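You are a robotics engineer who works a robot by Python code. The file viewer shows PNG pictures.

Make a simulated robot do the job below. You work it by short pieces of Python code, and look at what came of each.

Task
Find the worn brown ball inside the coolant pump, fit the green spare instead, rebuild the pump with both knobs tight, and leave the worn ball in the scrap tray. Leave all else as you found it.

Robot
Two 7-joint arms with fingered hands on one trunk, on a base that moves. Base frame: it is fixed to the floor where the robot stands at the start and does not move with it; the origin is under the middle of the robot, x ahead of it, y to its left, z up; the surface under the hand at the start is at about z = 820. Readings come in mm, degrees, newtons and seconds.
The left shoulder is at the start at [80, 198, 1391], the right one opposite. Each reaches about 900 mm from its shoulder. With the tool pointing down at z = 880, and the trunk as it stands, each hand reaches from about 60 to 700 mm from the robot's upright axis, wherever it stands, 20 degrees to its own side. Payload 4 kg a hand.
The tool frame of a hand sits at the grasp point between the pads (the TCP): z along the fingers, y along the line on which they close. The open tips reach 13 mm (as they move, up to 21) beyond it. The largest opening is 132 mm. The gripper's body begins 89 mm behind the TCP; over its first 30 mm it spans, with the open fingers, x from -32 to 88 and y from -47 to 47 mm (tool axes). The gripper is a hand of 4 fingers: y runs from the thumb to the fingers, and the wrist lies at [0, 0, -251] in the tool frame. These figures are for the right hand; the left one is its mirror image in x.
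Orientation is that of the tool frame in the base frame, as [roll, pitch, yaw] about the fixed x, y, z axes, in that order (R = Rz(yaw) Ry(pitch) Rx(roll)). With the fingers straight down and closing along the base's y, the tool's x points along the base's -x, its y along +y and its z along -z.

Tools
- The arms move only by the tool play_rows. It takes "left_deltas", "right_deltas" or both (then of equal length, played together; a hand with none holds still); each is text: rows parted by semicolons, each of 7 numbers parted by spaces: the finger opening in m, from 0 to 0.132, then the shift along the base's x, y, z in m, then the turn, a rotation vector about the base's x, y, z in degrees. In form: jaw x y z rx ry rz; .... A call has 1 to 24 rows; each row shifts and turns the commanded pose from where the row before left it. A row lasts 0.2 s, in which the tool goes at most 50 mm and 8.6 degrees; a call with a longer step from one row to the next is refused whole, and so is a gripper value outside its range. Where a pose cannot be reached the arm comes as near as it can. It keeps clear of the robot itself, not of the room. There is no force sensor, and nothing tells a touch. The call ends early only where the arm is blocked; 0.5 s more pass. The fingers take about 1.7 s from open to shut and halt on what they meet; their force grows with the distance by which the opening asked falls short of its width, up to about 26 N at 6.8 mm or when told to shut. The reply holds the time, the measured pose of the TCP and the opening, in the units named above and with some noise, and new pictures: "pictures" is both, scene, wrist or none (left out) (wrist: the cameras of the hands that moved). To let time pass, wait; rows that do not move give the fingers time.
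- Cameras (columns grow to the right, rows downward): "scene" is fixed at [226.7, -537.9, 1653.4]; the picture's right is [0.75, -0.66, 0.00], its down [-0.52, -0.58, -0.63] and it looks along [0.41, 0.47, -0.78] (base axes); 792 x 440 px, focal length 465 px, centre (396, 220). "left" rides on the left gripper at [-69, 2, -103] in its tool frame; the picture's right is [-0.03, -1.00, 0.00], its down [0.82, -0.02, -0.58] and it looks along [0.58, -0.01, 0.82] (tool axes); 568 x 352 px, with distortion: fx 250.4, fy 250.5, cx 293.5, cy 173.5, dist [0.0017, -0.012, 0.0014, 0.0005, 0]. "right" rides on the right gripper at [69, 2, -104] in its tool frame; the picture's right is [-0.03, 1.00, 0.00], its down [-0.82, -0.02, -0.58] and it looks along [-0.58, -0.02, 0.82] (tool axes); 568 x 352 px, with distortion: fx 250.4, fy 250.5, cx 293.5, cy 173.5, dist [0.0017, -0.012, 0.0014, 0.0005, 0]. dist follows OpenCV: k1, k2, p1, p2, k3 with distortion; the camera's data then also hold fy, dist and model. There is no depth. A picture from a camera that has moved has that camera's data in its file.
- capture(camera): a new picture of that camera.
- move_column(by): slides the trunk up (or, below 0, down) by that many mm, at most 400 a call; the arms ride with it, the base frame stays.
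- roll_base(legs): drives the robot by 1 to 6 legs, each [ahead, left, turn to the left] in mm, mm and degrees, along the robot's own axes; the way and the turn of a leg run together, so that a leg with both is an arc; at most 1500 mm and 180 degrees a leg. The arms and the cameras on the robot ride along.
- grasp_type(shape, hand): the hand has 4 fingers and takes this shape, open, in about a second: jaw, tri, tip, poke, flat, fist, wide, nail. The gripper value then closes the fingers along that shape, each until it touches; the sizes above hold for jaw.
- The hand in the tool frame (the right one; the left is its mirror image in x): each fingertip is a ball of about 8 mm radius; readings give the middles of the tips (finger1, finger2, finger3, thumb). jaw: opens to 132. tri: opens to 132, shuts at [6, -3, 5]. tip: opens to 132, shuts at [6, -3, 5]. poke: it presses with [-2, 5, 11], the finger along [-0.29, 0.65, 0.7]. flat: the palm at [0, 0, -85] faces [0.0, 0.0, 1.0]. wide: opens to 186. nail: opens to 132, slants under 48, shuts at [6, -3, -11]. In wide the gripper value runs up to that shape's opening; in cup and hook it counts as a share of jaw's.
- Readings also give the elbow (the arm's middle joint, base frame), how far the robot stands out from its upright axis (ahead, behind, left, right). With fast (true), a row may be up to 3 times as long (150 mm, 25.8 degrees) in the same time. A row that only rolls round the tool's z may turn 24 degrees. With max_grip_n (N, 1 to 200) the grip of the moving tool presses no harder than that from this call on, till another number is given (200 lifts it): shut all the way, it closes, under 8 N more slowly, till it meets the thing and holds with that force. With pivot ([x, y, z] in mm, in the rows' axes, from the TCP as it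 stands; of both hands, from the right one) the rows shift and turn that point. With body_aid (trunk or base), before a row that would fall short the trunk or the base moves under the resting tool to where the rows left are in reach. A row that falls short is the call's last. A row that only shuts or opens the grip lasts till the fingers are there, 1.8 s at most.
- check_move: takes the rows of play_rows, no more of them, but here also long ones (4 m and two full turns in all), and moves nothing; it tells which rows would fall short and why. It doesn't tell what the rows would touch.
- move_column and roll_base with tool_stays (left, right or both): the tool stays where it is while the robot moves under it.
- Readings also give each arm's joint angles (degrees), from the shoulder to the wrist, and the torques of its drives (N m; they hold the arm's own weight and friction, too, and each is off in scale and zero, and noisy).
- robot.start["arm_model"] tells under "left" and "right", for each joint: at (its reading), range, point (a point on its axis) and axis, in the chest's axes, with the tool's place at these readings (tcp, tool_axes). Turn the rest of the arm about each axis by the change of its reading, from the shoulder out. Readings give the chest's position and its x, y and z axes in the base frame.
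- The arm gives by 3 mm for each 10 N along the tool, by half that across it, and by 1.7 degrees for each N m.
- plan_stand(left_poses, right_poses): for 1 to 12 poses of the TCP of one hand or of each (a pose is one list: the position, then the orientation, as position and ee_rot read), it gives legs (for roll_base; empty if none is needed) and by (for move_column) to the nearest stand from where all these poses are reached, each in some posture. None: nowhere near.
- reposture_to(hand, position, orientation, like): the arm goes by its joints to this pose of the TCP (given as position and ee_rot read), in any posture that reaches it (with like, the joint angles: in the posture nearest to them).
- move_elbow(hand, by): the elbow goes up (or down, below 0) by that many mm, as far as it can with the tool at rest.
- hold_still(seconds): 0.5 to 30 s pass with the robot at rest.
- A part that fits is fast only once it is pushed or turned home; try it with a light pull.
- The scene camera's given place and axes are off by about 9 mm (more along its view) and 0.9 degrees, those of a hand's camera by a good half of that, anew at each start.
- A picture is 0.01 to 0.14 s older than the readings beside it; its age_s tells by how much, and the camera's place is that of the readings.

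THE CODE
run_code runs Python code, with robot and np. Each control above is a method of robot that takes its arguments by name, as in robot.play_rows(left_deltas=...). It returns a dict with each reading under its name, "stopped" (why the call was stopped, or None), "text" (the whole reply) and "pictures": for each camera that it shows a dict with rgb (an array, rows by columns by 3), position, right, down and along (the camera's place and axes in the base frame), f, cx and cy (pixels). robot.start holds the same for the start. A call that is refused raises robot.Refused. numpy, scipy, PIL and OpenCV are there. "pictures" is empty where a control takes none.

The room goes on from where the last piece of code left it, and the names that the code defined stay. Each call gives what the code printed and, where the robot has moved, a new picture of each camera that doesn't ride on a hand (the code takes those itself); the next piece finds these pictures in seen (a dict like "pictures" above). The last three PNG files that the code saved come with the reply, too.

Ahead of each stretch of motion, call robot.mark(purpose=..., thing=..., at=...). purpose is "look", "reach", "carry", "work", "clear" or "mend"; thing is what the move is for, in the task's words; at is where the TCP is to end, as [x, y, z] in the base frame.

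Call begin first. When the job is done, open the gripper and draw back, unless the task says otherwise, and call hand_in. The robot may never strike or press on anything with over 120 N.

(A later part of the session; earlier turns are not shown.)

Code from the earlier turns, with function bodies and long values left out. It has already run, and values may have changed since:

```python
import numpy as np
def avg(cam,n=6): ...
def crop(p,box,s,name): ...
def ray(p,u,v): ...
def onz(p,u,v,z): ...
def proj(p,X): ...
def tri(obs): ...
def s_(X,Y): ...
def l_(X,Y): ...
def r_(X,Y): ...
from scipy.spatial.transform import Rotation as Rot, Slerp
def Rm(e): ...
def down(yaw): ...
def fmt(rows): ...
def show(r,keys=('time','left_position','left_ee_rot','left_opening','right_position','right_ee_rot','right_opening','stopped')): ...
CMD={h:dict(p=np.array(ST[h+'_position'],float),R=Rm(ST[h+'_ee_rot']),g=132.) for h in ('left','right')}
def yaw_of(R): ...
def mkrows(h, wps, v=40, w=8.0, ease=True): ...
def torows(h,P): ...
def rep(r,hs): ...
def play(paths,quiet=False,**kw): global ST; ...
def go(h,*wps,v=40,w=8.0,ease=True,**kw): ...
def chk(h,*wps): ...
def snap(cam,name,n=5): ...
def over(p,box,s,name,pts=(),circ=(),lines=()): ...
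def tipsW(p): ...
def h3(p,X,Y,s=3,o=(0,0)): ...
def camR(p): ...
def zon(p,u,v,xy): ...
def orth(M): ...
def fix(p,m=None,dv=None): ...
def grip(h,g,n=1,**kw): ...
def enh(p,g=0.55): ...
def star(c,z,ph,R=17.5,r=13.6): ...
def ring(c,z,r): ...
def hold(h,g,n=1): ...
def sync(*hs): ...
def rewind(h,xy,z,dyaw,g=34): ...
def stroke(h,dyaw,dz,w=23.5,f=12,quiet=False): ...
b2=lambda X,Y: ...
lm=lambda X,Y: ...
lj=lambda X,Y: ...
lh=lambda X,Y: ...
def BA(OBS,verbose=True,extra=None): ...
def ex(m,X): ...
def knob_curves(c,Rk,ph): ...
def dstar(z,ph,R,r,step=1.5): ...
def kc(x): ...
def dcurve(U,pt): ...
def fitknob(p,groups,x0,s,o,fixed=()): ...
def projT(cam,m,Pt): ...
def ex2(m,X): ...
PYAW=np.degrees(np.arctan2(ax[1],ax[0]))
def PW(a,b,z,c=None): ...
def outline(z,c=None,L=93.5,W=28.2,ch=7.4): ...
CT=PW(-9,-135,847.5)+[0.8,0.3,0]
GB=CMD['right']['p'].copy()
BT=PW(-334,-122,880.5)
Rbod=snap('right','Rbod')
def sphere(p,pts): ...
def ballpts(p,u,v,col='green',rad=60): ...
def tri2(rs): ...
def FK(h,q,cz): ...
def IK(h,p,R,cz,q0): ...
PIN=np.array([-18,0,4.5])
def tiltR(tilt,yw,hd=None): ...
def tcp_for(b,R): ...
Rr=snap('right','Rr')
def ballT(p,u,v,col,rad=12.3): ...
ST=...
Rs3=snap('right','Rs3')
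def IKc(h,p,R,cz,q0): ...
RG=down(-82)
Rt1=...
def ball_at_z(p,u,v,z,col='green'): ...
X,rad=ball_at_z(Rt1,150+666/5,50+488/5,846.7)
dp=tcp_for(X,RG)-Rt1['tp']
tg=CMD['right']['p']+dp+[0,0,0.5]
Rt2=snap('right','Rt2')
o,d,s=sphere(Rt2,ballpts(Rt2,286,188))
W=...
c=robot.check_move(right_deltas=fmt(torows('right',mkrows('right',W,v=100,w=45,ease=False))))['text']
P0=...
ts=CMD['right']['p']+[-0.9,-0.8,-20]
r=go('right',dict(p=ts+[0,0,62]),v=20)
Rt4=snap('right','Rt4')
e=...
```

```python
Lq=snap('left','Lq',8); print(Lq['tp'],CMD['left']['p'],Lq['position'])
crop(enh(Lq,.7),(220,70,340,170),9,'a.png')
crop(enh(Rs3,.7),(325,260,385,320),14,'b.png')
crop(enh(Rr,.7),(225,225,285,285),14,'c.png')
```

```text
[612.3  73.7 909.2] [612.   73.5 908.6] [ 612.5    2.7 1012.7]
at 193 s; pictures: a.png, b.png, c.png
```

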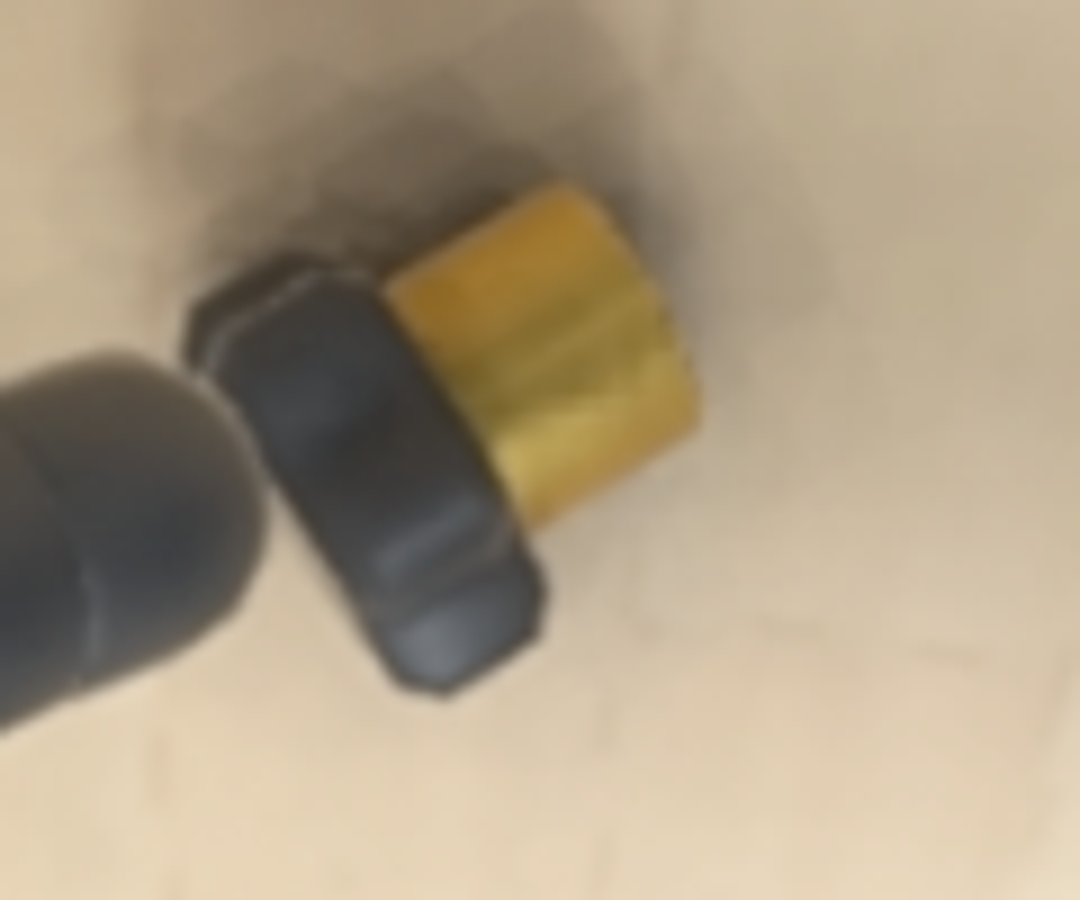

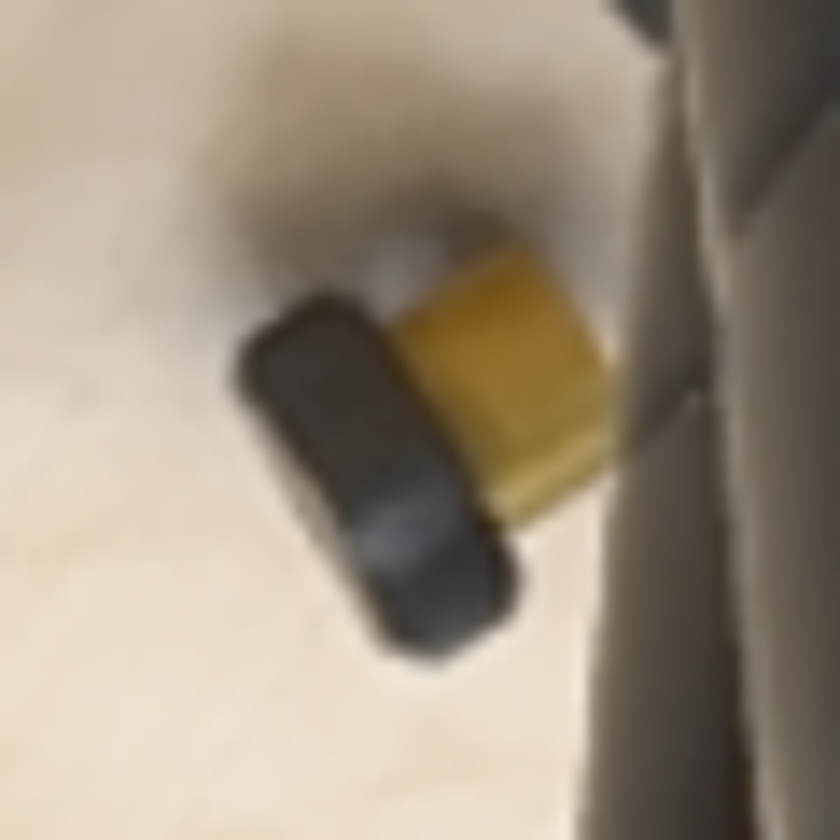

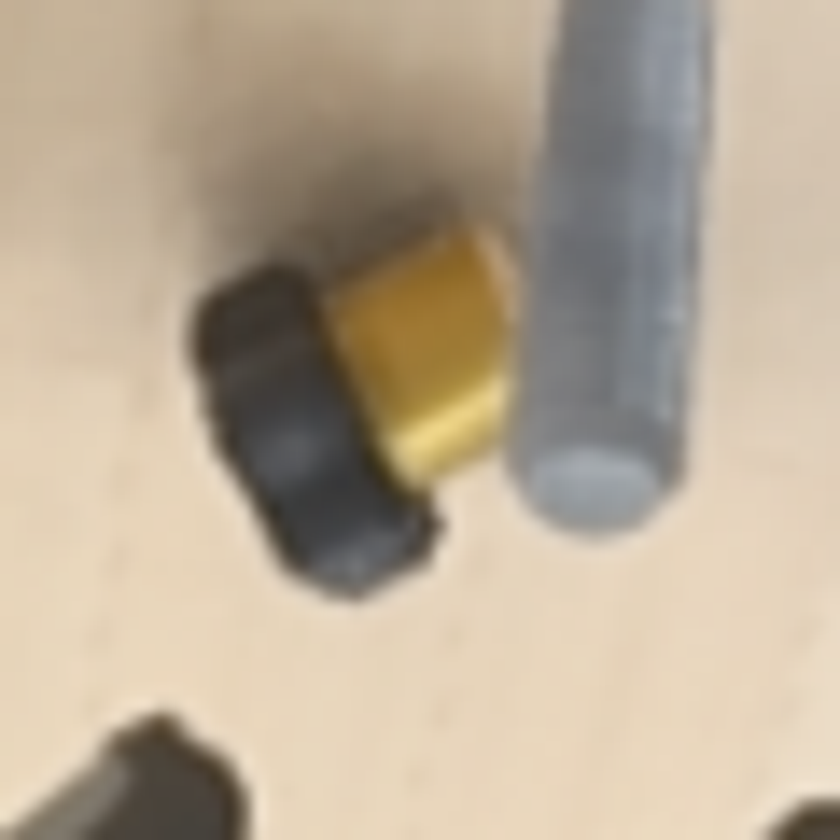

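```python
lq=lambda X,Y:h3(fix(Lq),X,Y,9,(220,70)); s3=lambda X,Y:h3(fix(Rs3),X,Y,14,(325,260)); rr=lambda X,Y:h3(fix(Rr),X,Y,14,(225,225))
He,e1=tri([lq(634,304),s3(585,340),rr(517,315)]); Ju,e2=tri([lq(457,409),s3(447,430),rr(368,397)]); To,e3=tri([lq(293,521),s3(311,510),rr(237,457)])
print(He,e1,Ju,e2,To,e3); u=To-He; print(np.linalg.norm(u),np.linalg.norm(To-Ju),np.degrees(np.arctan2(u[1],u[0])),np.degrees(np.arcsin(u[2]/np.linalg.norm(u))))
for ze,zt in [(830.7,841),(831,838),(837,837)]:
    a=onz(*lq(634,304),ze); b=onz(*lq(293,521),zt); u=b-a; print(a,b,np.linalg.norm(u),np.degrees(np.arctan2(u[1],u[0])),np.degrees(np.arcsin(u[2]/np.linalg.norm(u))))
```

```text
[616.8   68.41 833.12] [1.1, 0.3, 1.3] [631.5   74.22 840.44] [1.4, 0.4, 1.8] [644.89  81.51 844.76] [1.4, 0.7, 2.0]
33.10692012661241 15.847522416886726 25.021326613976747 20.58726575435276
[615.77  69.46 830.7 ] [644.16  83.61 841.  ] 33.34441249173998 26.488613219089807 17.992791064779006
[615.77  69.36 831.  ] [644.68  84.97 838.  ] 33.58931170194826 28.363546844759643 12.028582717359859
[615.72  67.27 837.  ] [644.85  85.42 837.  ] 34.32432688780071 31.93116812328207 0.0
at 193 s; pictures: none, as the robot has not moved
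```

```python
SM=np.array([637.7,79.3,838.9]); HD=26
PINL=np.array([-18,0,4.5])
def tL(b,R): return np.array(b)-R.apply(PINL)
Rpick=tiltR(-12,HD,HD)
print('other pair z',(tL(SM,Rpick)+Rpick.apply([18,0,5])))
for hd2 in (26,10,-5,40):
    q=np.array(ST['left_joint angles'],float); q[6]=74
    print('hd2',hd2)
    for b,R in [(SM+[0,0,40],Rpick),(SM,Rpick),([630,80,870],tiltR(10,(HD*2+hd2)/3)),([625,82,870],tiltR(32,(HD+2*hd2)/3)),([622,85,860],tiltR(52,hd2)),([622,85,844],tiltR(52,hd2))]:
        q,e,pts=IKc('left',tL(b,R),R,1394,q); print(np.round(b),q.round(),round(e,1),pts[3].round(),pts[5].round(),'cam corner z',(tL(b,R)+R.apply([-92,0,-95]))[2].round())
```

```text
other pair z [669.26  94.69 830.93]
hd2 26
[638.  79. 879.] [-10.  36.  -8.  68. 137. 135.  77.] 0.0 [ 398.  162. 1127.] [ 701.  110. 1125.] cam corner z 992.0
[638.  79. 839.] [-10.  38. -11.  61. 145. 122.  84.] 0.0 [ 402.  162. 1130.] [ 701.  110. 1085.] cam corner z 952.0
[630  80 870] [-17.  19.  -5.  91. 132. 121.  91.] 0.0 [ 316.  159. 1081.] [ 606.   68. 1125.] cam corner z 955.0
[625  82 870] [-27.   7.  -6. 102. 124. 101. 111.] 0.0 [ 246.  169. 1061.] [ 517.   29. 1097.] cam corner z 915.0
[622  85 860] [-37.   2. -10. 100. 108.  84. 137.] 0.0 [ 206.  186. 1055.] [ 451.    1. 1032.] cam corner z 863.0
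[622  85 844] [-37.   3. -11.  97. 108.  81. 140.] 0.0 [ 208.  185. 1055.] [ 451.    1. 1016.] cam corner z 847.0
hd2 10
[638.  79. 879.] [-10.  36.  -8.  68. 137. 135.  77.] 0.0 [ 398.  162. 1127.] [ 701.  110. 1125.] cam corner z 992.0
[638.  79. 839.] [-10.  38. -11.  61. 145. 122.  84.] 0.0 [ 402.  162. 1130.] [ 701.  110. 1085.] cam corner z 952.0
[630  80 870] [-17.  19.  -5.  91. 133. 120.  86.] 0.0 [ 314.  160. 1081.] [ 605.   70. 1125.] cam corner z 955.0
[625  82 870] [-25.   4.  -6. 105. 131.  95. 101.] 0.0 [ 232.  178. 1058.] [ 509.   50. 1097.] cam corner z 915.0
[622  85 860] [-31.  -5. -10. 107. 123.  65. 125.] 0.0 [ 172.  209. 1055.] [ 434.   52. 1032.] cam corner z 863.0
[622  85 844] [-31.  -4. -11. 105. 123.  62. 128.] 0.0 [ 173.  209. 1055.] [ 434.   52. 1016.] cam corner z 847.0
hd2 -5
[638.  79. 879.] [-10.  36.  -8.  68. 137. 135.  77.] 0.0 [ 398.  162. 1127.] [ 701.  110. 1125.] cam corner z 992.0
[638.  79. 839.] [-10.  38. -11.  61. 145. 122.  84.] 0.0 [ 402.  162. 1130.] [ 701.  110. 1085.] cam corner z 952.0
[630  80 870] [-17.  18.  -5.  91. 134. 119.  81.] 0.0 [ 313.  161. 1080.] [ 604.   73. 1125.] cam corner z 955.0
[625  82 870] [-22.   2.  -6. 107. 139.  90.  91.] 0.0 [ 223.  185. 1057.] [ 505.   71. 1097.] cam corner z 915.0
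[622  85 860] [-22.  -9. -10. 111. 147.  50. 102.] 0.0 [ 148.  215. 1058.] [ 432.  102. 1032.] cam corner z 863.0
[622  85 844] [-22.  -8. -11. 108. 147.  46. 104.] 0.0 [ 149.  214. 1058.] [ 432.  102. 1016.] cam corner z 847.0
hd2 40
[638.  79. 879.] [-10.  36.  -8.  68. 137. 135.  77.] 0.0 [ 398.  162. 1127.] [ 701.  110. 1125.] cam corner z 992.0
[638.  79. 839.] [-10.  38. -11.  61. 145. 122.  84.] 0.0 [ 402.  162. 1130.] [ 701.  110. 1085.] cam corner z 952.0
[630  80 870] [-18.  19.  -5.  91. 131. 121.  95.] 0.0 [ 317.  158. 1082.] [ 607.   66. 1125.] cam corner z 955.0
[625  82 870] [-29.  10.  -6.  99. 118. 107. 118.] 0.0 [ 259.  160. 1064.] [ 527.   12. 1097.] cam corner z 915.0
[622  85 860] [-40.  10. -10.  92.  98.  99. 142.] 0.0 [ 240.  157. 1060.] [ 476.  -38. 1032.] cam corner z 863.0
[622  85 844] [-40.  11. -11.  89.  99.  97. 145.] 0.0 [ 242.  156. 1061.] [ 476.  -38. 1016.] cam corner z 847.0
at 193 s; pictures: none, as the robot has not moved
```

```python
CMD['left']['g']=44.7; CMD['left']['R']=down(87.1)
tl=tL(SM,Rpick); robot.mark(purpose='mend',thing='left knob, tipped over',at=tl.tolist())
zt=Rpick.apply([0,0,1])
r=go('left',dict(p=tl-zt*45,R=Rpick,g=62),dict(p=tl-zt*22,v=14),v=25)
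Lr=snap('left','Lr')
def kmodel(top,u,ph):
    u=u/np.linalg.norm(u); ax_=np.cross([0,0,1],u); Rk=Rot.from_rotvec(ax_/np.linalg.norm(ax_)*np.arccos(u[2])); x=np.array([*top,*Rk.as_rotvec(degrees=True)[:2],ph]); return x
U=np.array([np.cos(np.radians(26))*np.cos(np.radians(19)),np.sin(np.radians(26))*np.cos(np.radians(19)),np.sin(np.radians(19))])
xk=kmodel(SM+8*U,U,26+30)
over(enh(fix(Lr),.7),(220,40,380,200),7,'a.png',lines=kc(xk))
crop(enh(Lr,.7),(220,40,380,200),7,'b.png')
```

```text
left t 196.6 pos [660.5, 88.4, 860.7] rot [-179.7, 12.2, 26.1] open 61.5 | cmd [658.48  89.43 861.08] [180.  12.  26.] 
   q [-9.7, 37.2, -7.5, 62.6, 141.3, 127.8, 80.8] tq [1.95, 15.78, 16.28, 2.4, -0.1, -0.05, 0.22] chest z 1393.2
at 197 s; pictures: scene, a.png, b.png
```

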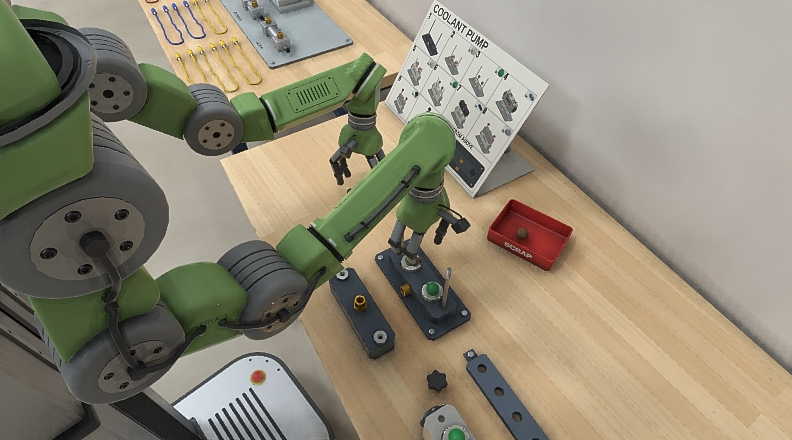

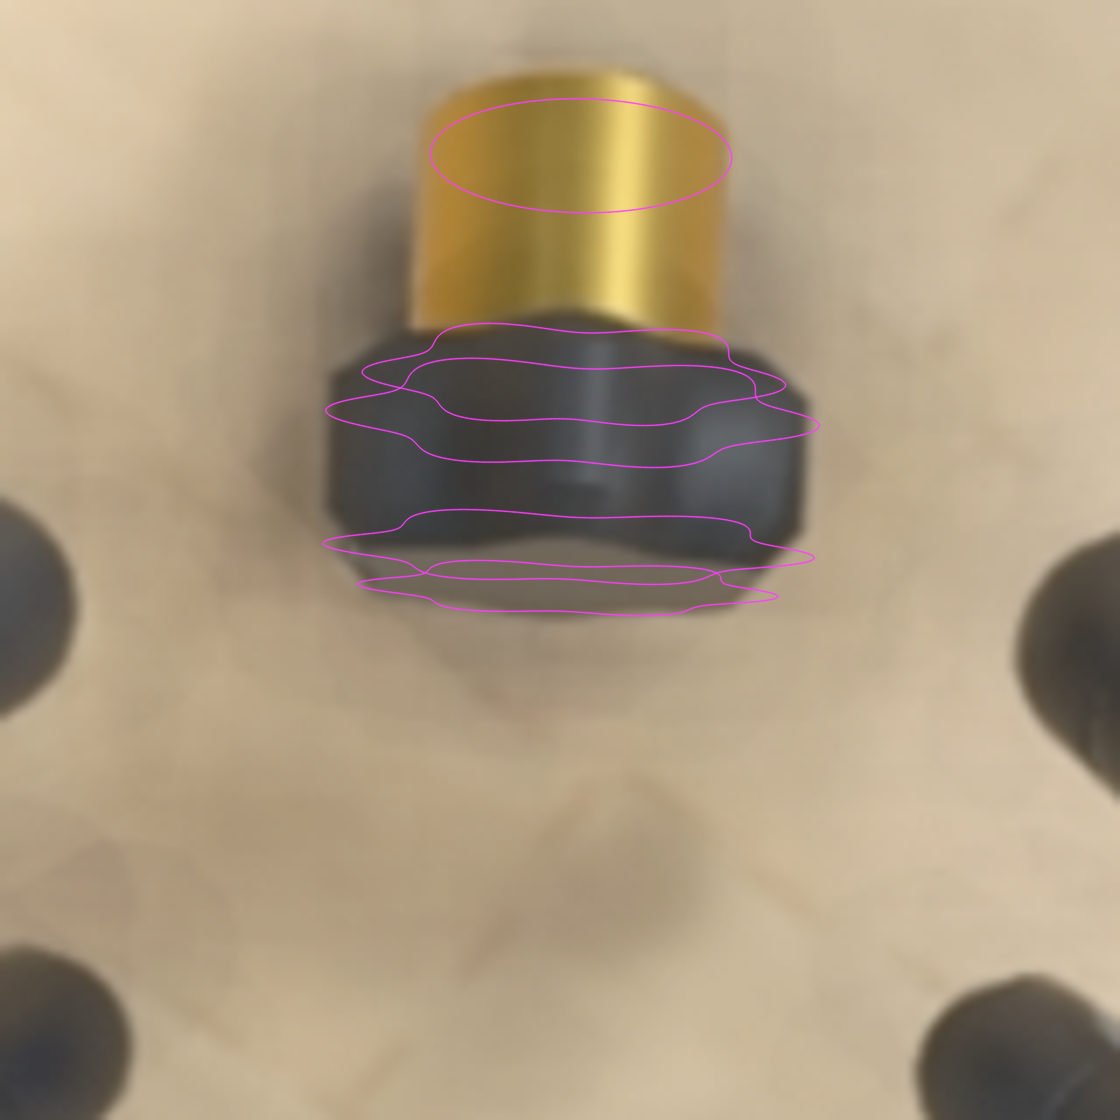

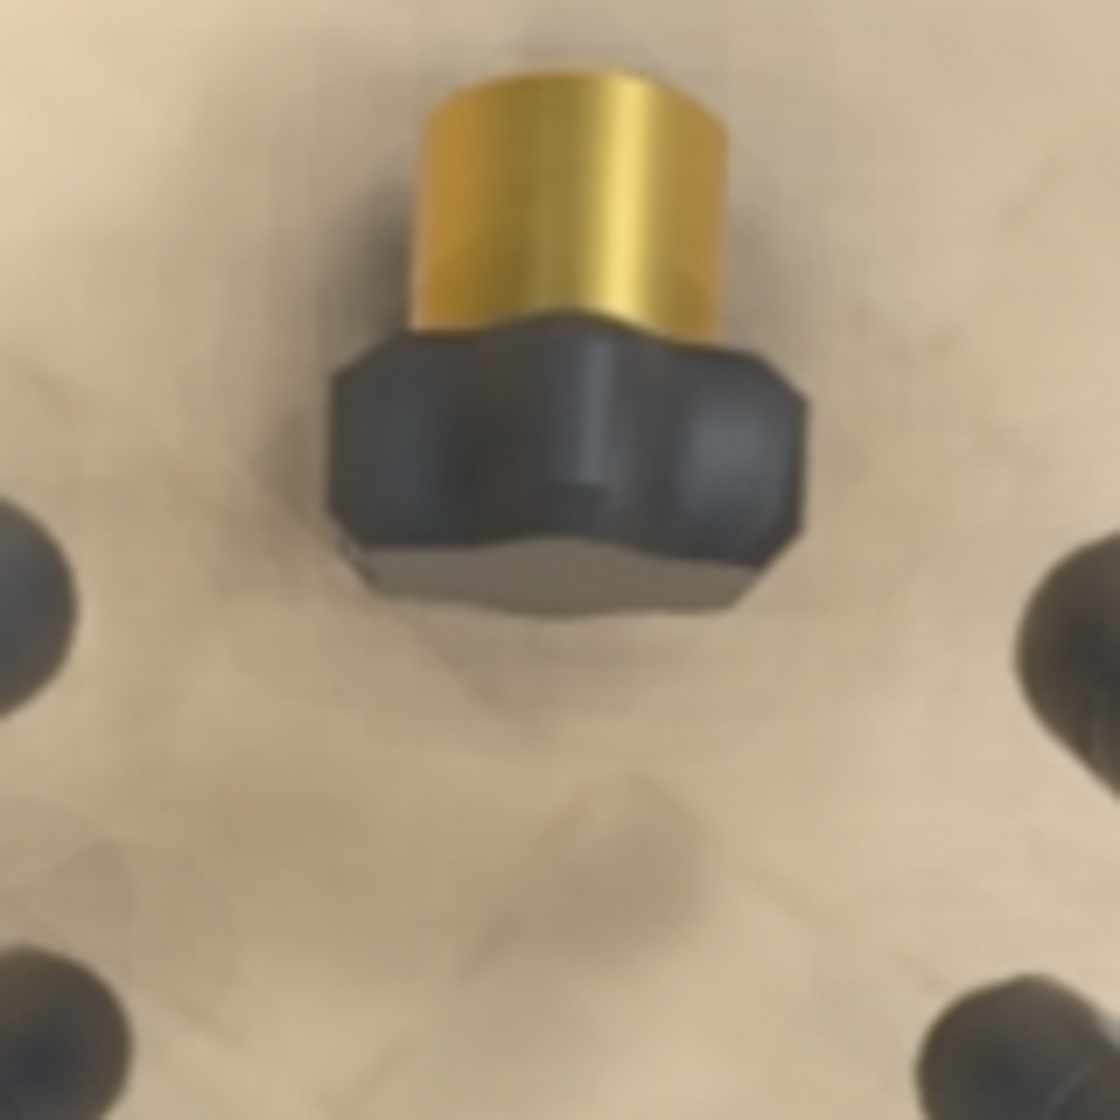

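```python
off=np.array([-2.6,0.6,0.3])
r=go('left',dict(p=tl+off,g=56),v=9)
r=grip('left',0,max_grip_n=8); print(r['left_fingertips'])
Ls=snap('left','Ls'); over(enh(fix(Ls),.7),(200,60,400,220),5,'a.png',circ=[(x,8) for x in tipsW(Ls)])
```

```text
left t 197.9 pos [655.0, 85.9, 838.0] rot [-179.7, 12.1, 26.1] open 55.8 | cmd [651.77  88.03 839.86] [180.  12.  26.] 
   q [-10.0, 36.9, -8.7, 60.9, 144.6, 122.5, 84.0] tq [2.44, 15.65, 15.69, 2.56, 0.03, -0.07, 0.19] chest z 1393.2
left t 199.4 pos [655.1, 85.5, 838.5] rot [-179.7, 12.0, 26.1] open 29.4 | cmd [651.77  88.03 839.86] [180.  12.  26.] 
   q [-10.0, 36.8, -8.7, 61.0, 144.5, 122.5, 83.9] tq [2.09, 14.66, 14.66, 1.73, 0.01, -0.19, 0.36] chest z 1393.2
[[-17.6, 24.9, 5.8], [17.9, 20.6, 6.5], [18.4, -18.7, 5.9], [-17.8, -24.8, 6.0]]
at 199 s; pictures: scene, a.png
```

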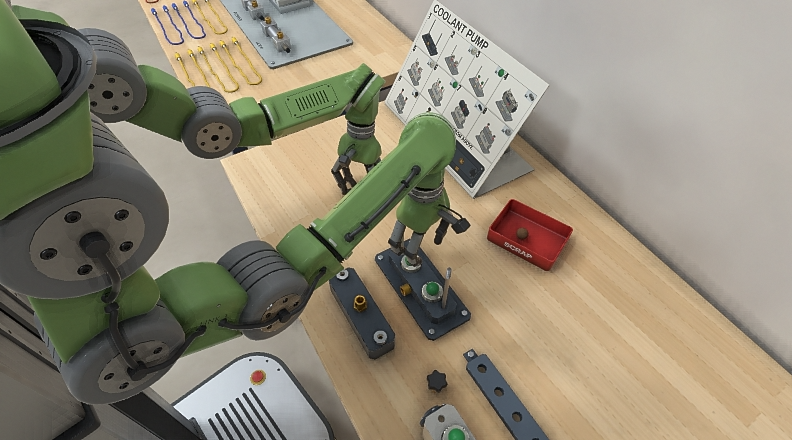

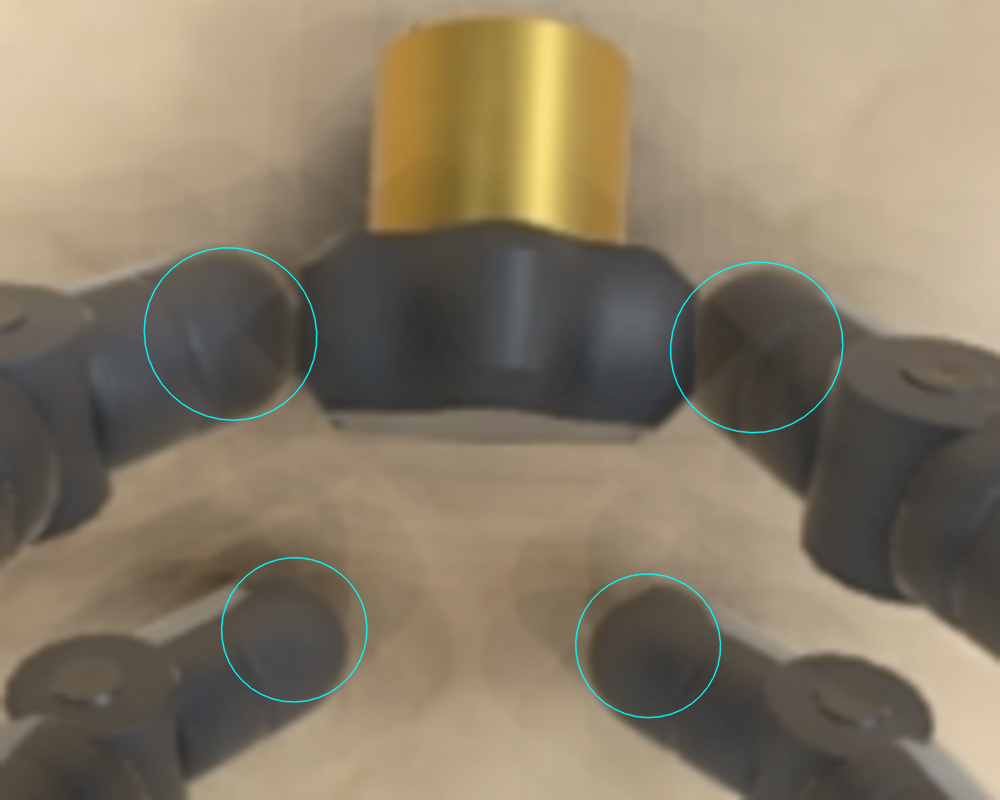

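```python
p0=CMD['left']['p'].copy(); b0=p0+Rpick.apply(PINL)
def arc(b1,b2,t1,t2,n): return [dict(p=tL(b1+(b2-b1)*k/n,tiltR(t1+(t2-t1)*k/n,HD)),R=tiltR(t1+(t2-t1)*k/n,HD)) for k in range(1,n+1)]
r=go('left',dict(p=p0+[0,0,0.5],n=2),dict(p=p0+[0,0,14],v=6)); print(r['left_fingertips'])
Lt=snap('left','Lt'); over(enh(fix(Lt),.7),(200,60,400,220),5,'a.png',circ=[(x,8) for x in tipsW(Lt)])
```

```text
left t 200.9 pos [654.3, 86.1, 852.9] rot [-179.6, 12.1, 26.2] open 21.4 | cmd [651.77  88.03 853.86] [180.  12.  26.] 
   q [-10.0, 35.6, -7.3, 63.5, 141.9, 127.0, 81.7] tq [1.44, 16.2, 16.98, 2.39, -0.08, 0.03, 0.23] chest z 1393.1
[[-18.1, 23.6, 4.8], [17.9, 7.4, 3.9], [17.1, -4.9, 5.5], [-17.5, -24.5, 4.2]]
at 201 s; pictures: scene, a.png
```

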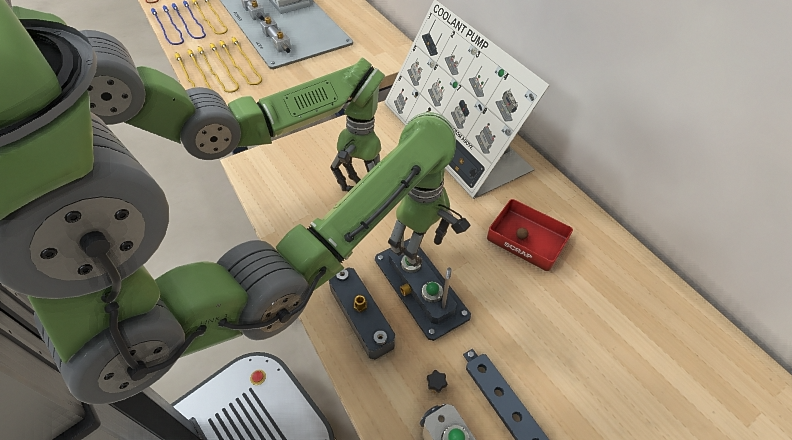

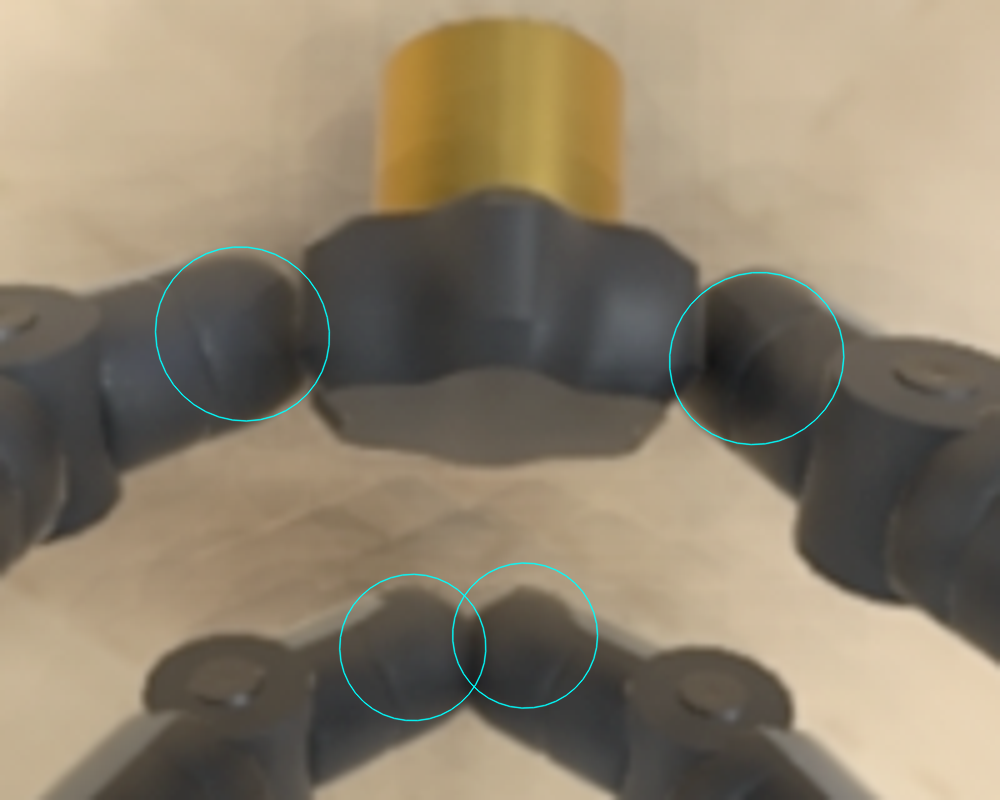

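```python
b1=CMD['left']['p']+Rpick.apply(PINL); b2=np.array([622,86,860.])
r=go('left',*arc(b1,b2,-12,30,6),v=30,w=7); print(r['left_fingertips'])
Lu=snap('left','Lu'); crop(enh(Lu,.7),(230,50,370,190),7,'a.png')
Sx=snap('scene','Sx5'); crop(Sx,(310,140,410,230),9,'c.png')
```

```text
left t 202.7 pos [636.5, 89.9, 873.3] rot [-179.7, -29.6, 26.2] open 21.3 | cmd [633.99  91.85 872.9 ] [180. -30.  26.] 
   q [-26.2, 6.4, -3.0, 99.2, 125.3, 101.3, 109.5] tq [2.92, 9.4, 14.59, 3.48, -0.4, -0.86, 0.28] chest z 1393.6
[[-18.1, 23.6, 4.8], [17.9, 7.4, 3.9], [17.1, -4.9, 5.5], [-17.5, -24.5, 4.2]]
at 203 s; pictures: scene, a.png, c.png
```

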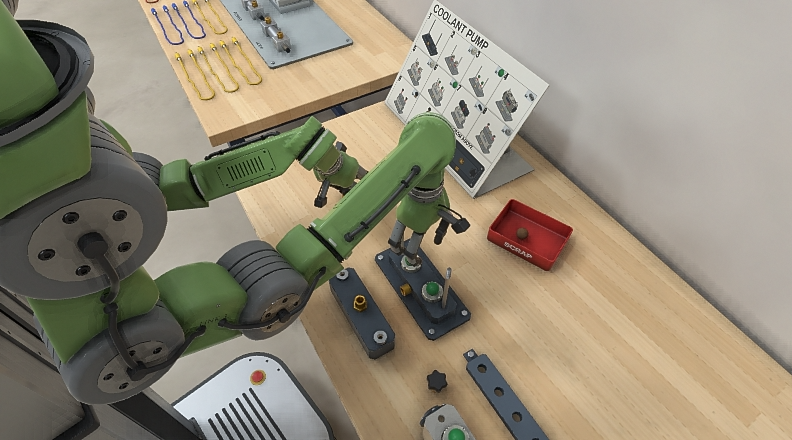

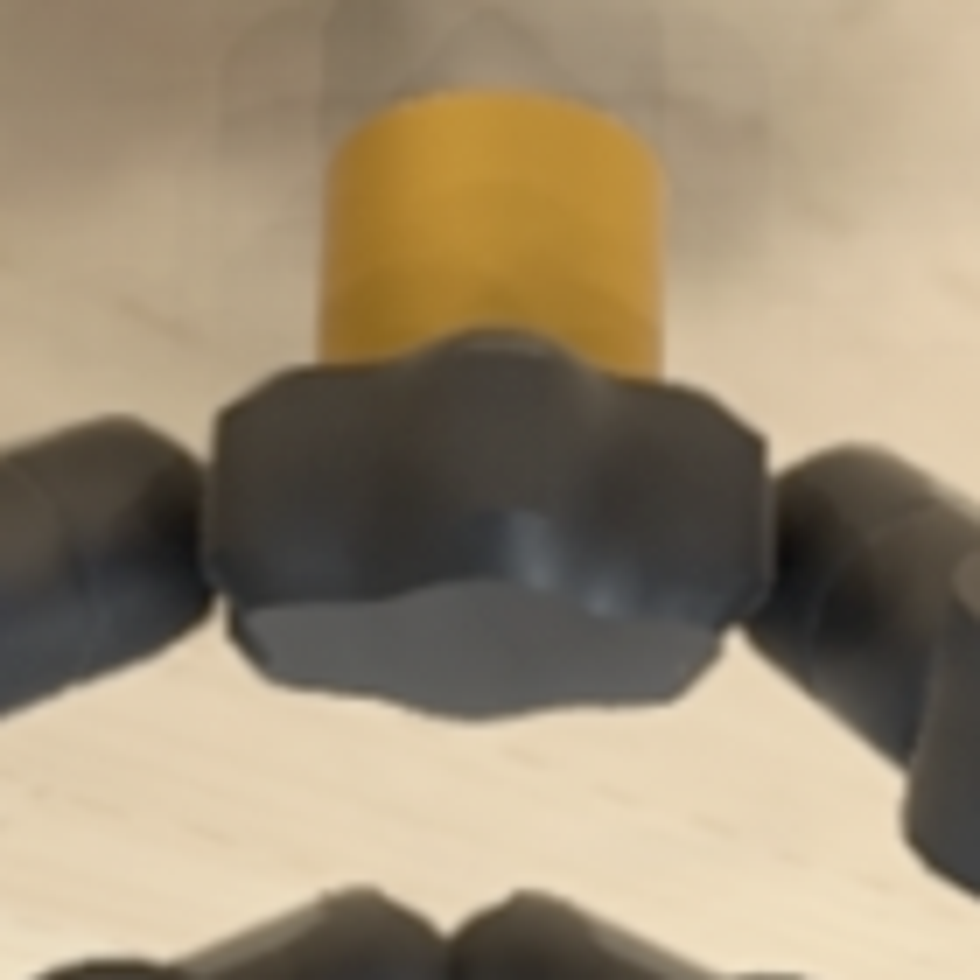

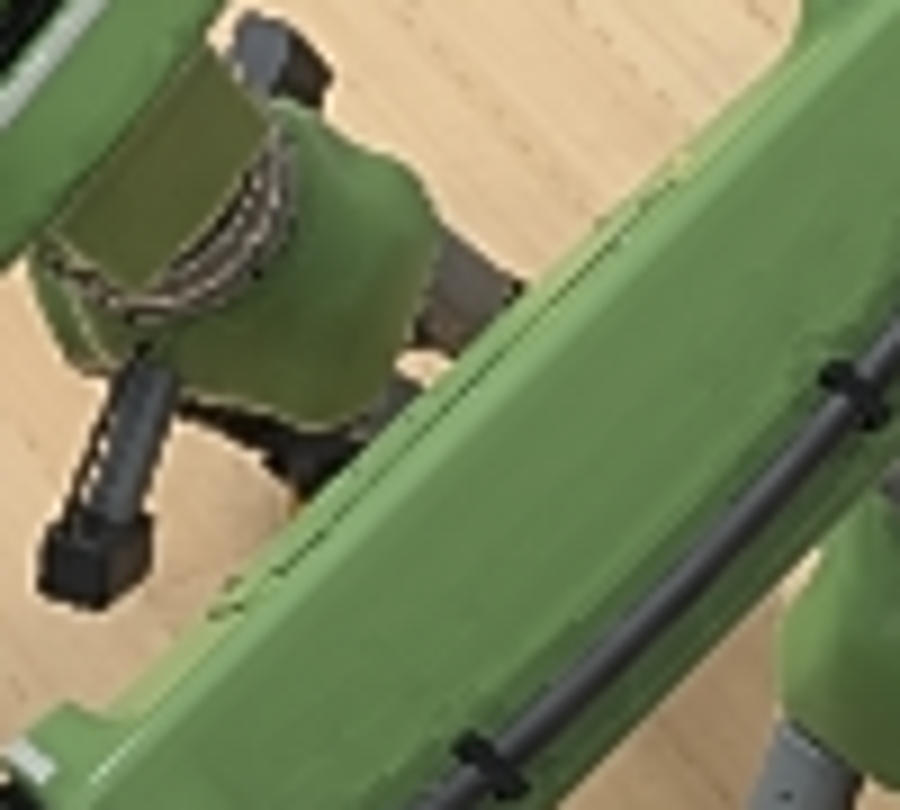

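```python
G=[((0,),[(245,610),(310,601),(380,597),(440,583),(490,578),(550,588),(610,612),(680,622),(718,635),(272,682),(370,698),(470,718),(560,707),(672,700)]),
   ((1,),[(213,575),(763,590)]),((2,),[(217,420),(767,445)]),((3,),[(290,367),(380,364),(490,328),(615,375),(690,390)]),((4,),[(335,160),(400,105),(490,88),(580,100),(655,160)])]
b=Lu['tp']+Lu['tR'].apply(PINL); uu=np.array([np.cos(np.radians(26))*np.sin(np.radians(17)),np.sin(np.radians(26))*np.sin(np.radians(17)),np.cos(np.radians(17))])
x,e=fitknob(Lu,G,kmodel(b+8*uu,uu,26),7,(230,50)); print(x,e,b); uu=Rot.from_rotvec([x[3],x[4],0],degrees=True).apply([0,0,1]); print(uu,np.degrees(np.arccos(uu[2])),np.degrees(np.arctan2(uu[1],uu[0])),x[:3]-8*uu)
over(enh(fix(Lu),.7),(230,50,370,190),7,'a.png',lines=kc(x))
```

```text
[624.5   83.52 869.01  -6.07  15.44  25.1 ] 1.153154108703739 [624.44  83.99 860.5 ]
[0.27 0.1  0.96] 16.590316585227768 21.448463636693237 [622.37  82.69 861.35]
at 203 s; pictures: a.png
```

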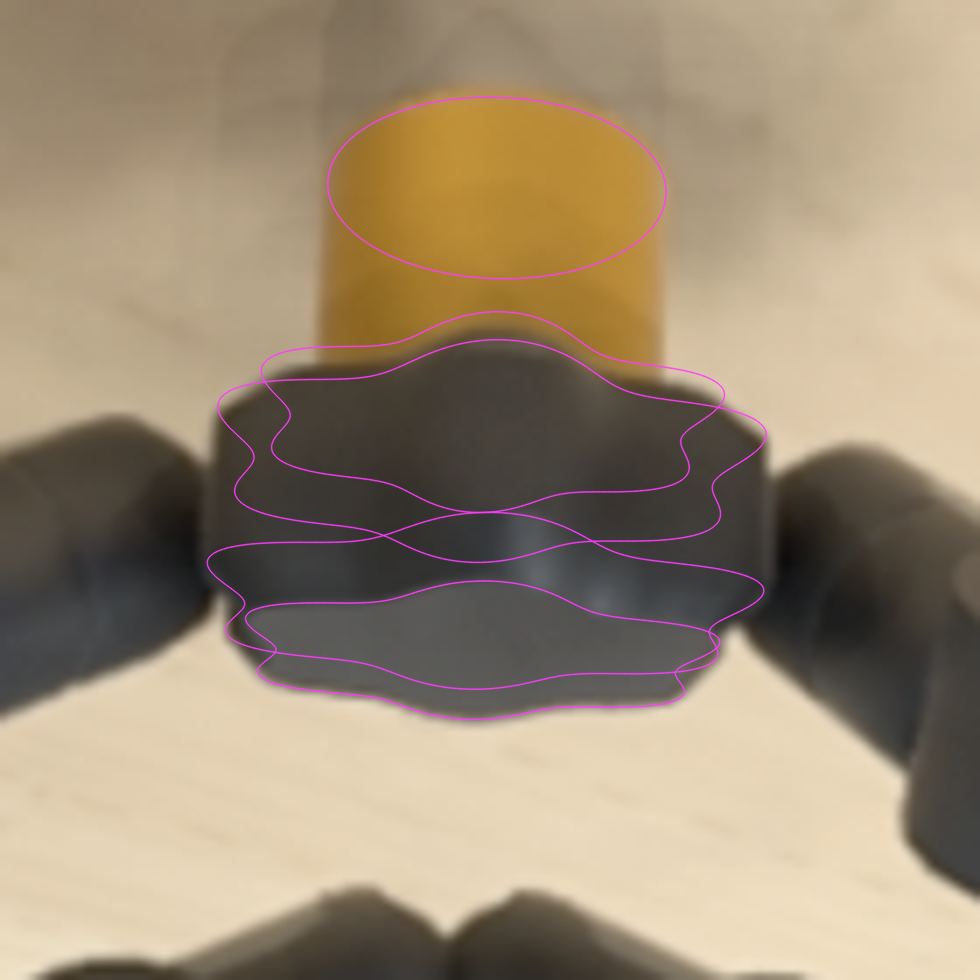

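```python
b3=b2+[0,0,-12]; b4=b2+[0,0,-17]
r=go('left',*arc(b2,b3,30,46,3),dict(p=tL(b4,tiltR(46,HD)),v=3),v=10,w=6); print(r['left_fingertips'])
Lv=snap('left','Lv'); crop(enh(Lv,.7),(230,50,370,190),6,'a.png')
r=grip('left',64,max_grip_n=200); print(r['left_fingertips'])
Lw=snap('left','Lw'); crop(enh(Lw,.7),(210,50,390,190),6,'b.png')
```

```text
left t 204.4 pos [633.0, 87.9, 860.4] rot [-179.9, -46.1, 26.2] open 21.5 | cmd [630.33  90.06 859.07] [180. -46.  26.] 
   q [-34.3, 2.3, -6.7, 97.5, 114.1, 84.7, 131.8] tq [3.0, 6.74, 11.25, 1.99, -0.05, -0.73, 0.14] chest z 1393.5
[[-18.1, 23.5, 4.1], [17.9, 7.4, 3.9], [17.1, -4.9, 5.5], [-17.5, -24.5, 4.2]]
left t 206.0 pos [633.1, 87.8, 858.7] rot [-179.6, -45.8, 26.0] open 64.1 | cmd [630.33  90.06 859.07] [180. -46.  26.] 
   q [-34.3, 2.3, -6.8, 97.4, 114.2, 84.7, 131.8] tq [1.45, 7.82, 12.69, 3.3, -0.63, -0.95, 0.21] chest z 1392.9
[[-17.9, 41.2, 4.7], [18.5, 38.6, 5.0], [18.7, -39.2, 4.9], [-18.4, -42.0, 4.8]]
at 206 s; pictures: scene, a.png, b.png
```

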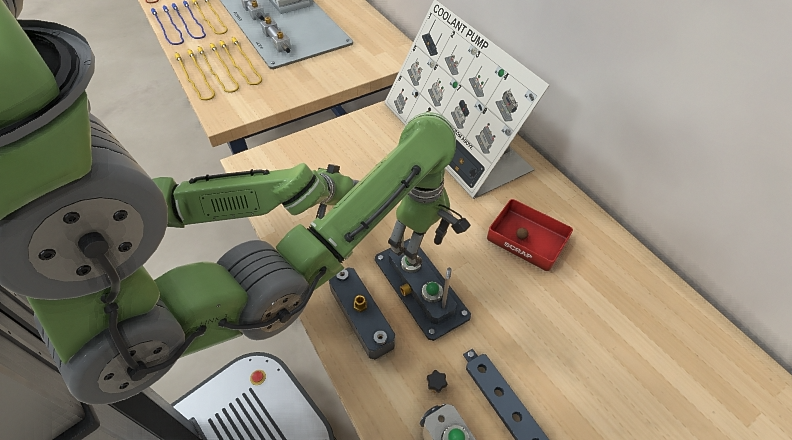

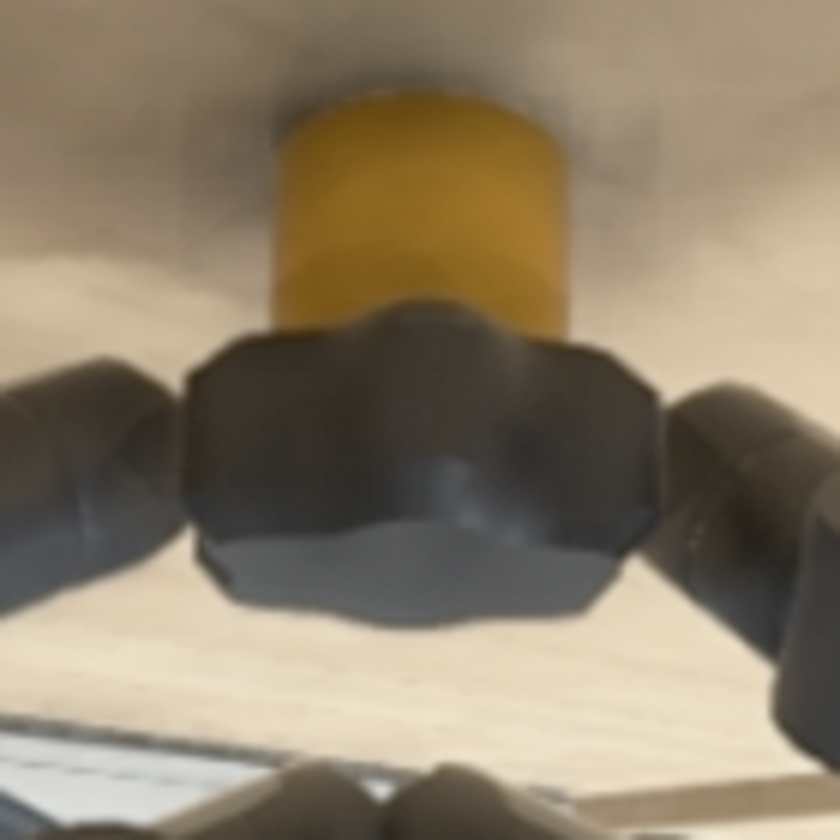

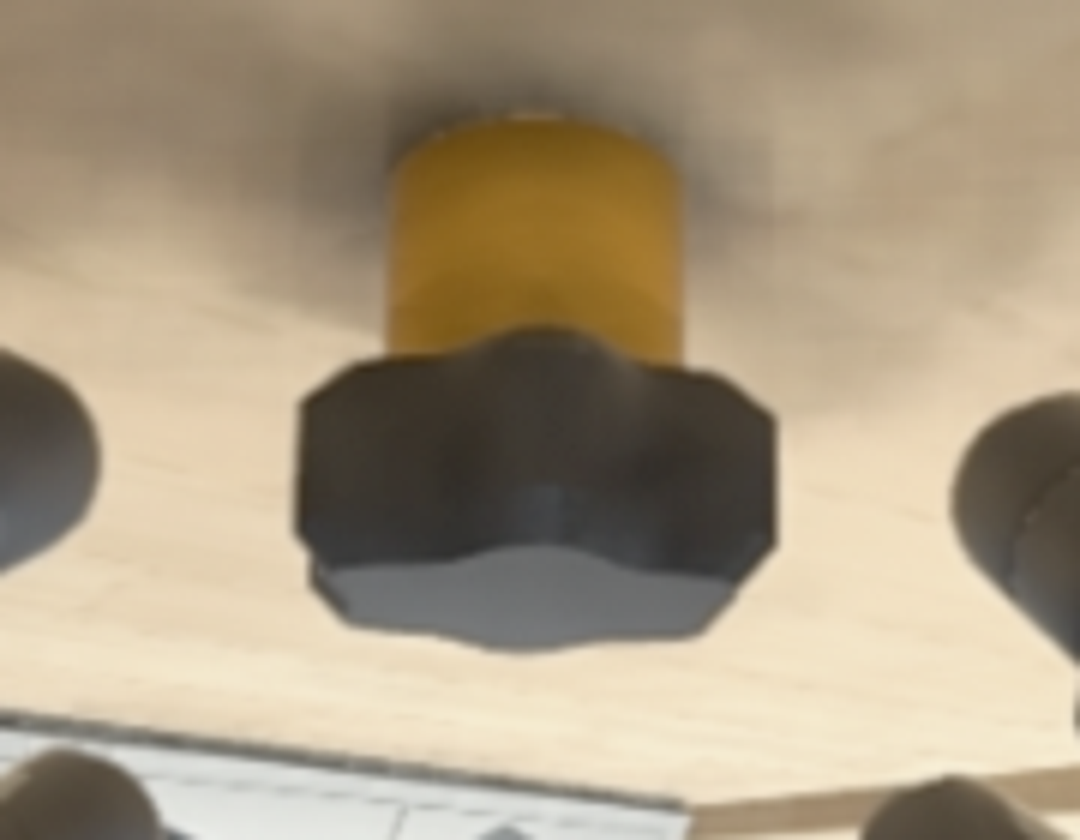

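```python
robot.mark(purpose='clear',thing='left knob',at=[621,87,905])
p=CMD['left']['p']
r=go('left',dict(p=p+[-4,-2,32],v=16),dict(p=[619,87,905],R=down(75),g=48),v=25,w=8)
robot.mark(purpose='reach',thing='pump body',at=BT.tolist())
r=robot.roll_base(legs=[[-110,0,0]],tool_stays='left'); ST=r; print(r['text'])
Lx=snap('left','Lx'); crop(enh(Lx,.7),(200,40,400,200),5,'b.png')
```

```text
left t 208.7 pos [622.7, 84.8, 905.1] rot [-179.6, 0.2, 75.0] open 47.0 | cmd [619.  87. 905.] [180.   0.  75.] 
   q [-14.7, 18.8, 1.4, 90.2, 123.5, 143.5, 123.1] tq [2.51, 12.88, 15.51, 2.08, -0.2, -0.37, 0.2] chest z 1388.0
time: 211.4
left_position: [622.3, 86.1, 905.0]
left_ee_rot: [-179.6, 0.1, 75.2]
left_opening: 47.0
left_shape: jaw
left_fingertips: [[-17.6, 32.1, 5.3], [17.8, 32.5, 5.2], [18.3, -32.8, 5.5], [-18.1, -32.0, 4.1]]
left_joint angles: [-11.8, 43.3, -6.4, 60.5, 138.6, 120.8, 135.4]
left_joint torques: [2.52, 17.86, 17.37, 2.9, -0.08, -0.4, 0.28]
left_elbow: [321.4, 148.6, 1153.7]
right_position: [493.8, -177.1, 942.1]
right_ee_rot: [-179.7, 0.1, -81.8]
right_opening: 44.6
right_shape: tri
right_fingertips: [[18.6, 28.6, 4.5], [-18.6, 29.9, 5.3], [-17.6, -30.0, 4.5], [18.1, -29.7, 6.1]]
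right_joint angles: [-2.6, -14.3, 60.7, 61.2, 128.5, 136.8, -57.0]
right_joint torques: [-0.06, 7.71, 9.27, 8.41, -0.09, 0.0, -0.05]
right_elbow: [187.3, -191.3, 1137.1]
trunk travel left (down, up): [-798.0, 42.0]
robot x, y, heading: [3.2, 1.7, 0.7]
stands out: [692.0, 275.0, 278.0, 275.0]
chest position: [5.0, -1.5, 1389.0]
chest axes: [[1.0, 0.0046, -0.0022], [-0.0046, 1.0, 0.0003], [0.0022, -0.0003, 1.0]]
at 211 s; pictures: scene, b.png
```

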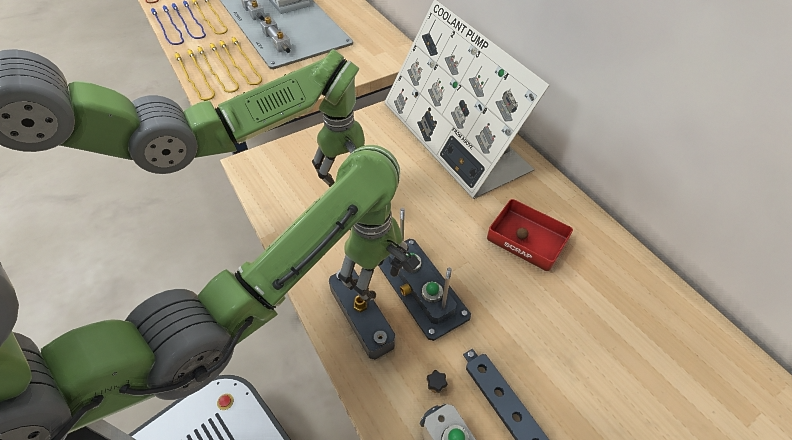

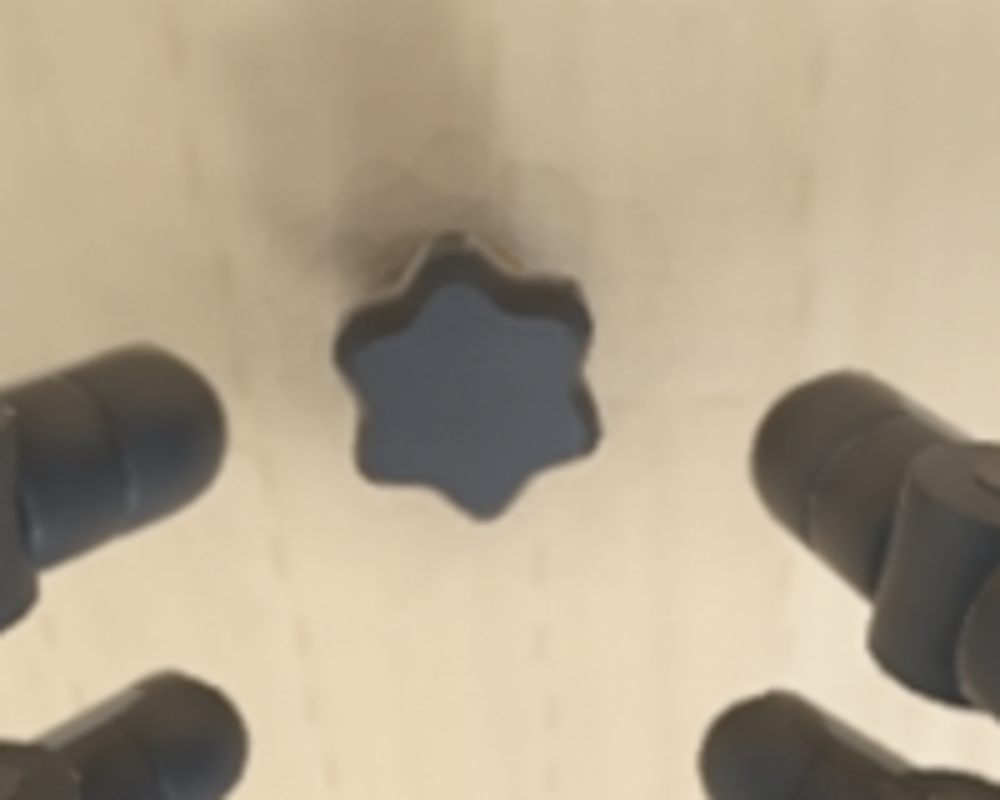

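```python
CH=np.array([5,-1.5])
CMD['right']['p']=np.array([493.3,-177.8,941.2]); CMD['right']['R']=down(-81.9)
CMD['left']['p']=np.array([622.4,85.6,904.5]); CMD['left']['R']=down(75.1)
RP=down(PYAW-180)
W=[dict(p=[465,-260,952],R=down(-88),g=56),dict(p=[425,-430,955],R=down(-98),g=76),dict(p=BT+[0,0,65],R=RP,g=80),dict(p=BT+[0,0,30],v=18)]
r=go('right',*W,v=38)
Ru=snap('right','Ru')
def balls_tool(p,uvs,zw):
    out=[]
    for u,v in uvs:
        X,rad=ball_at_z(p,u,v,zw); out.append(X)
    return np.array(out)
Bref=balls_tool(Rbod,[(273,132),(284,265)],908.5); print('released at',Rbod['tp'],Bref)
uv=proj(fix(Ru),Bref); print(uv)
Bn=balls_tool(Ru,uv,908.5); print(Bn,Bn-Bref)
over(enh(fix(Ru),.8),(130,0,440,352),3,'a.png',circ=[(x,12.3) for x in Bref])
```

```text
right t 214.7 pos [407.1, -502.0, 913.9] rot [-179.6, 0.2, -100.8] open 78.9 | cmd [ 408.31 -501.26  910.5 ] [ 180.    0. -101.] 
   q [43.8, -5.6, 54.7, 52.7, 135.5, 126.8, -77.5] tq [0.01, 9.3, 9.26, 8.52, -0.1, 0.04, -0.1] chest z 1389.4
released at [ 407.2 -501.8  882.1] [[ 404.07 -532.3   908.5 ]
 [ 419.09 -453.74  908.5 ]]
[[275.98 104.4 ]
 [283.65 226.65]]
[[ 404.19 -531.31  908.5 ]
 [ 418.6  -454.22  908.5 ]] [[ 0.13  0.99  0.  ]
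 [-0.5  -0.49  0.  ]]
at 215 s; pictures: scene, a.png
```

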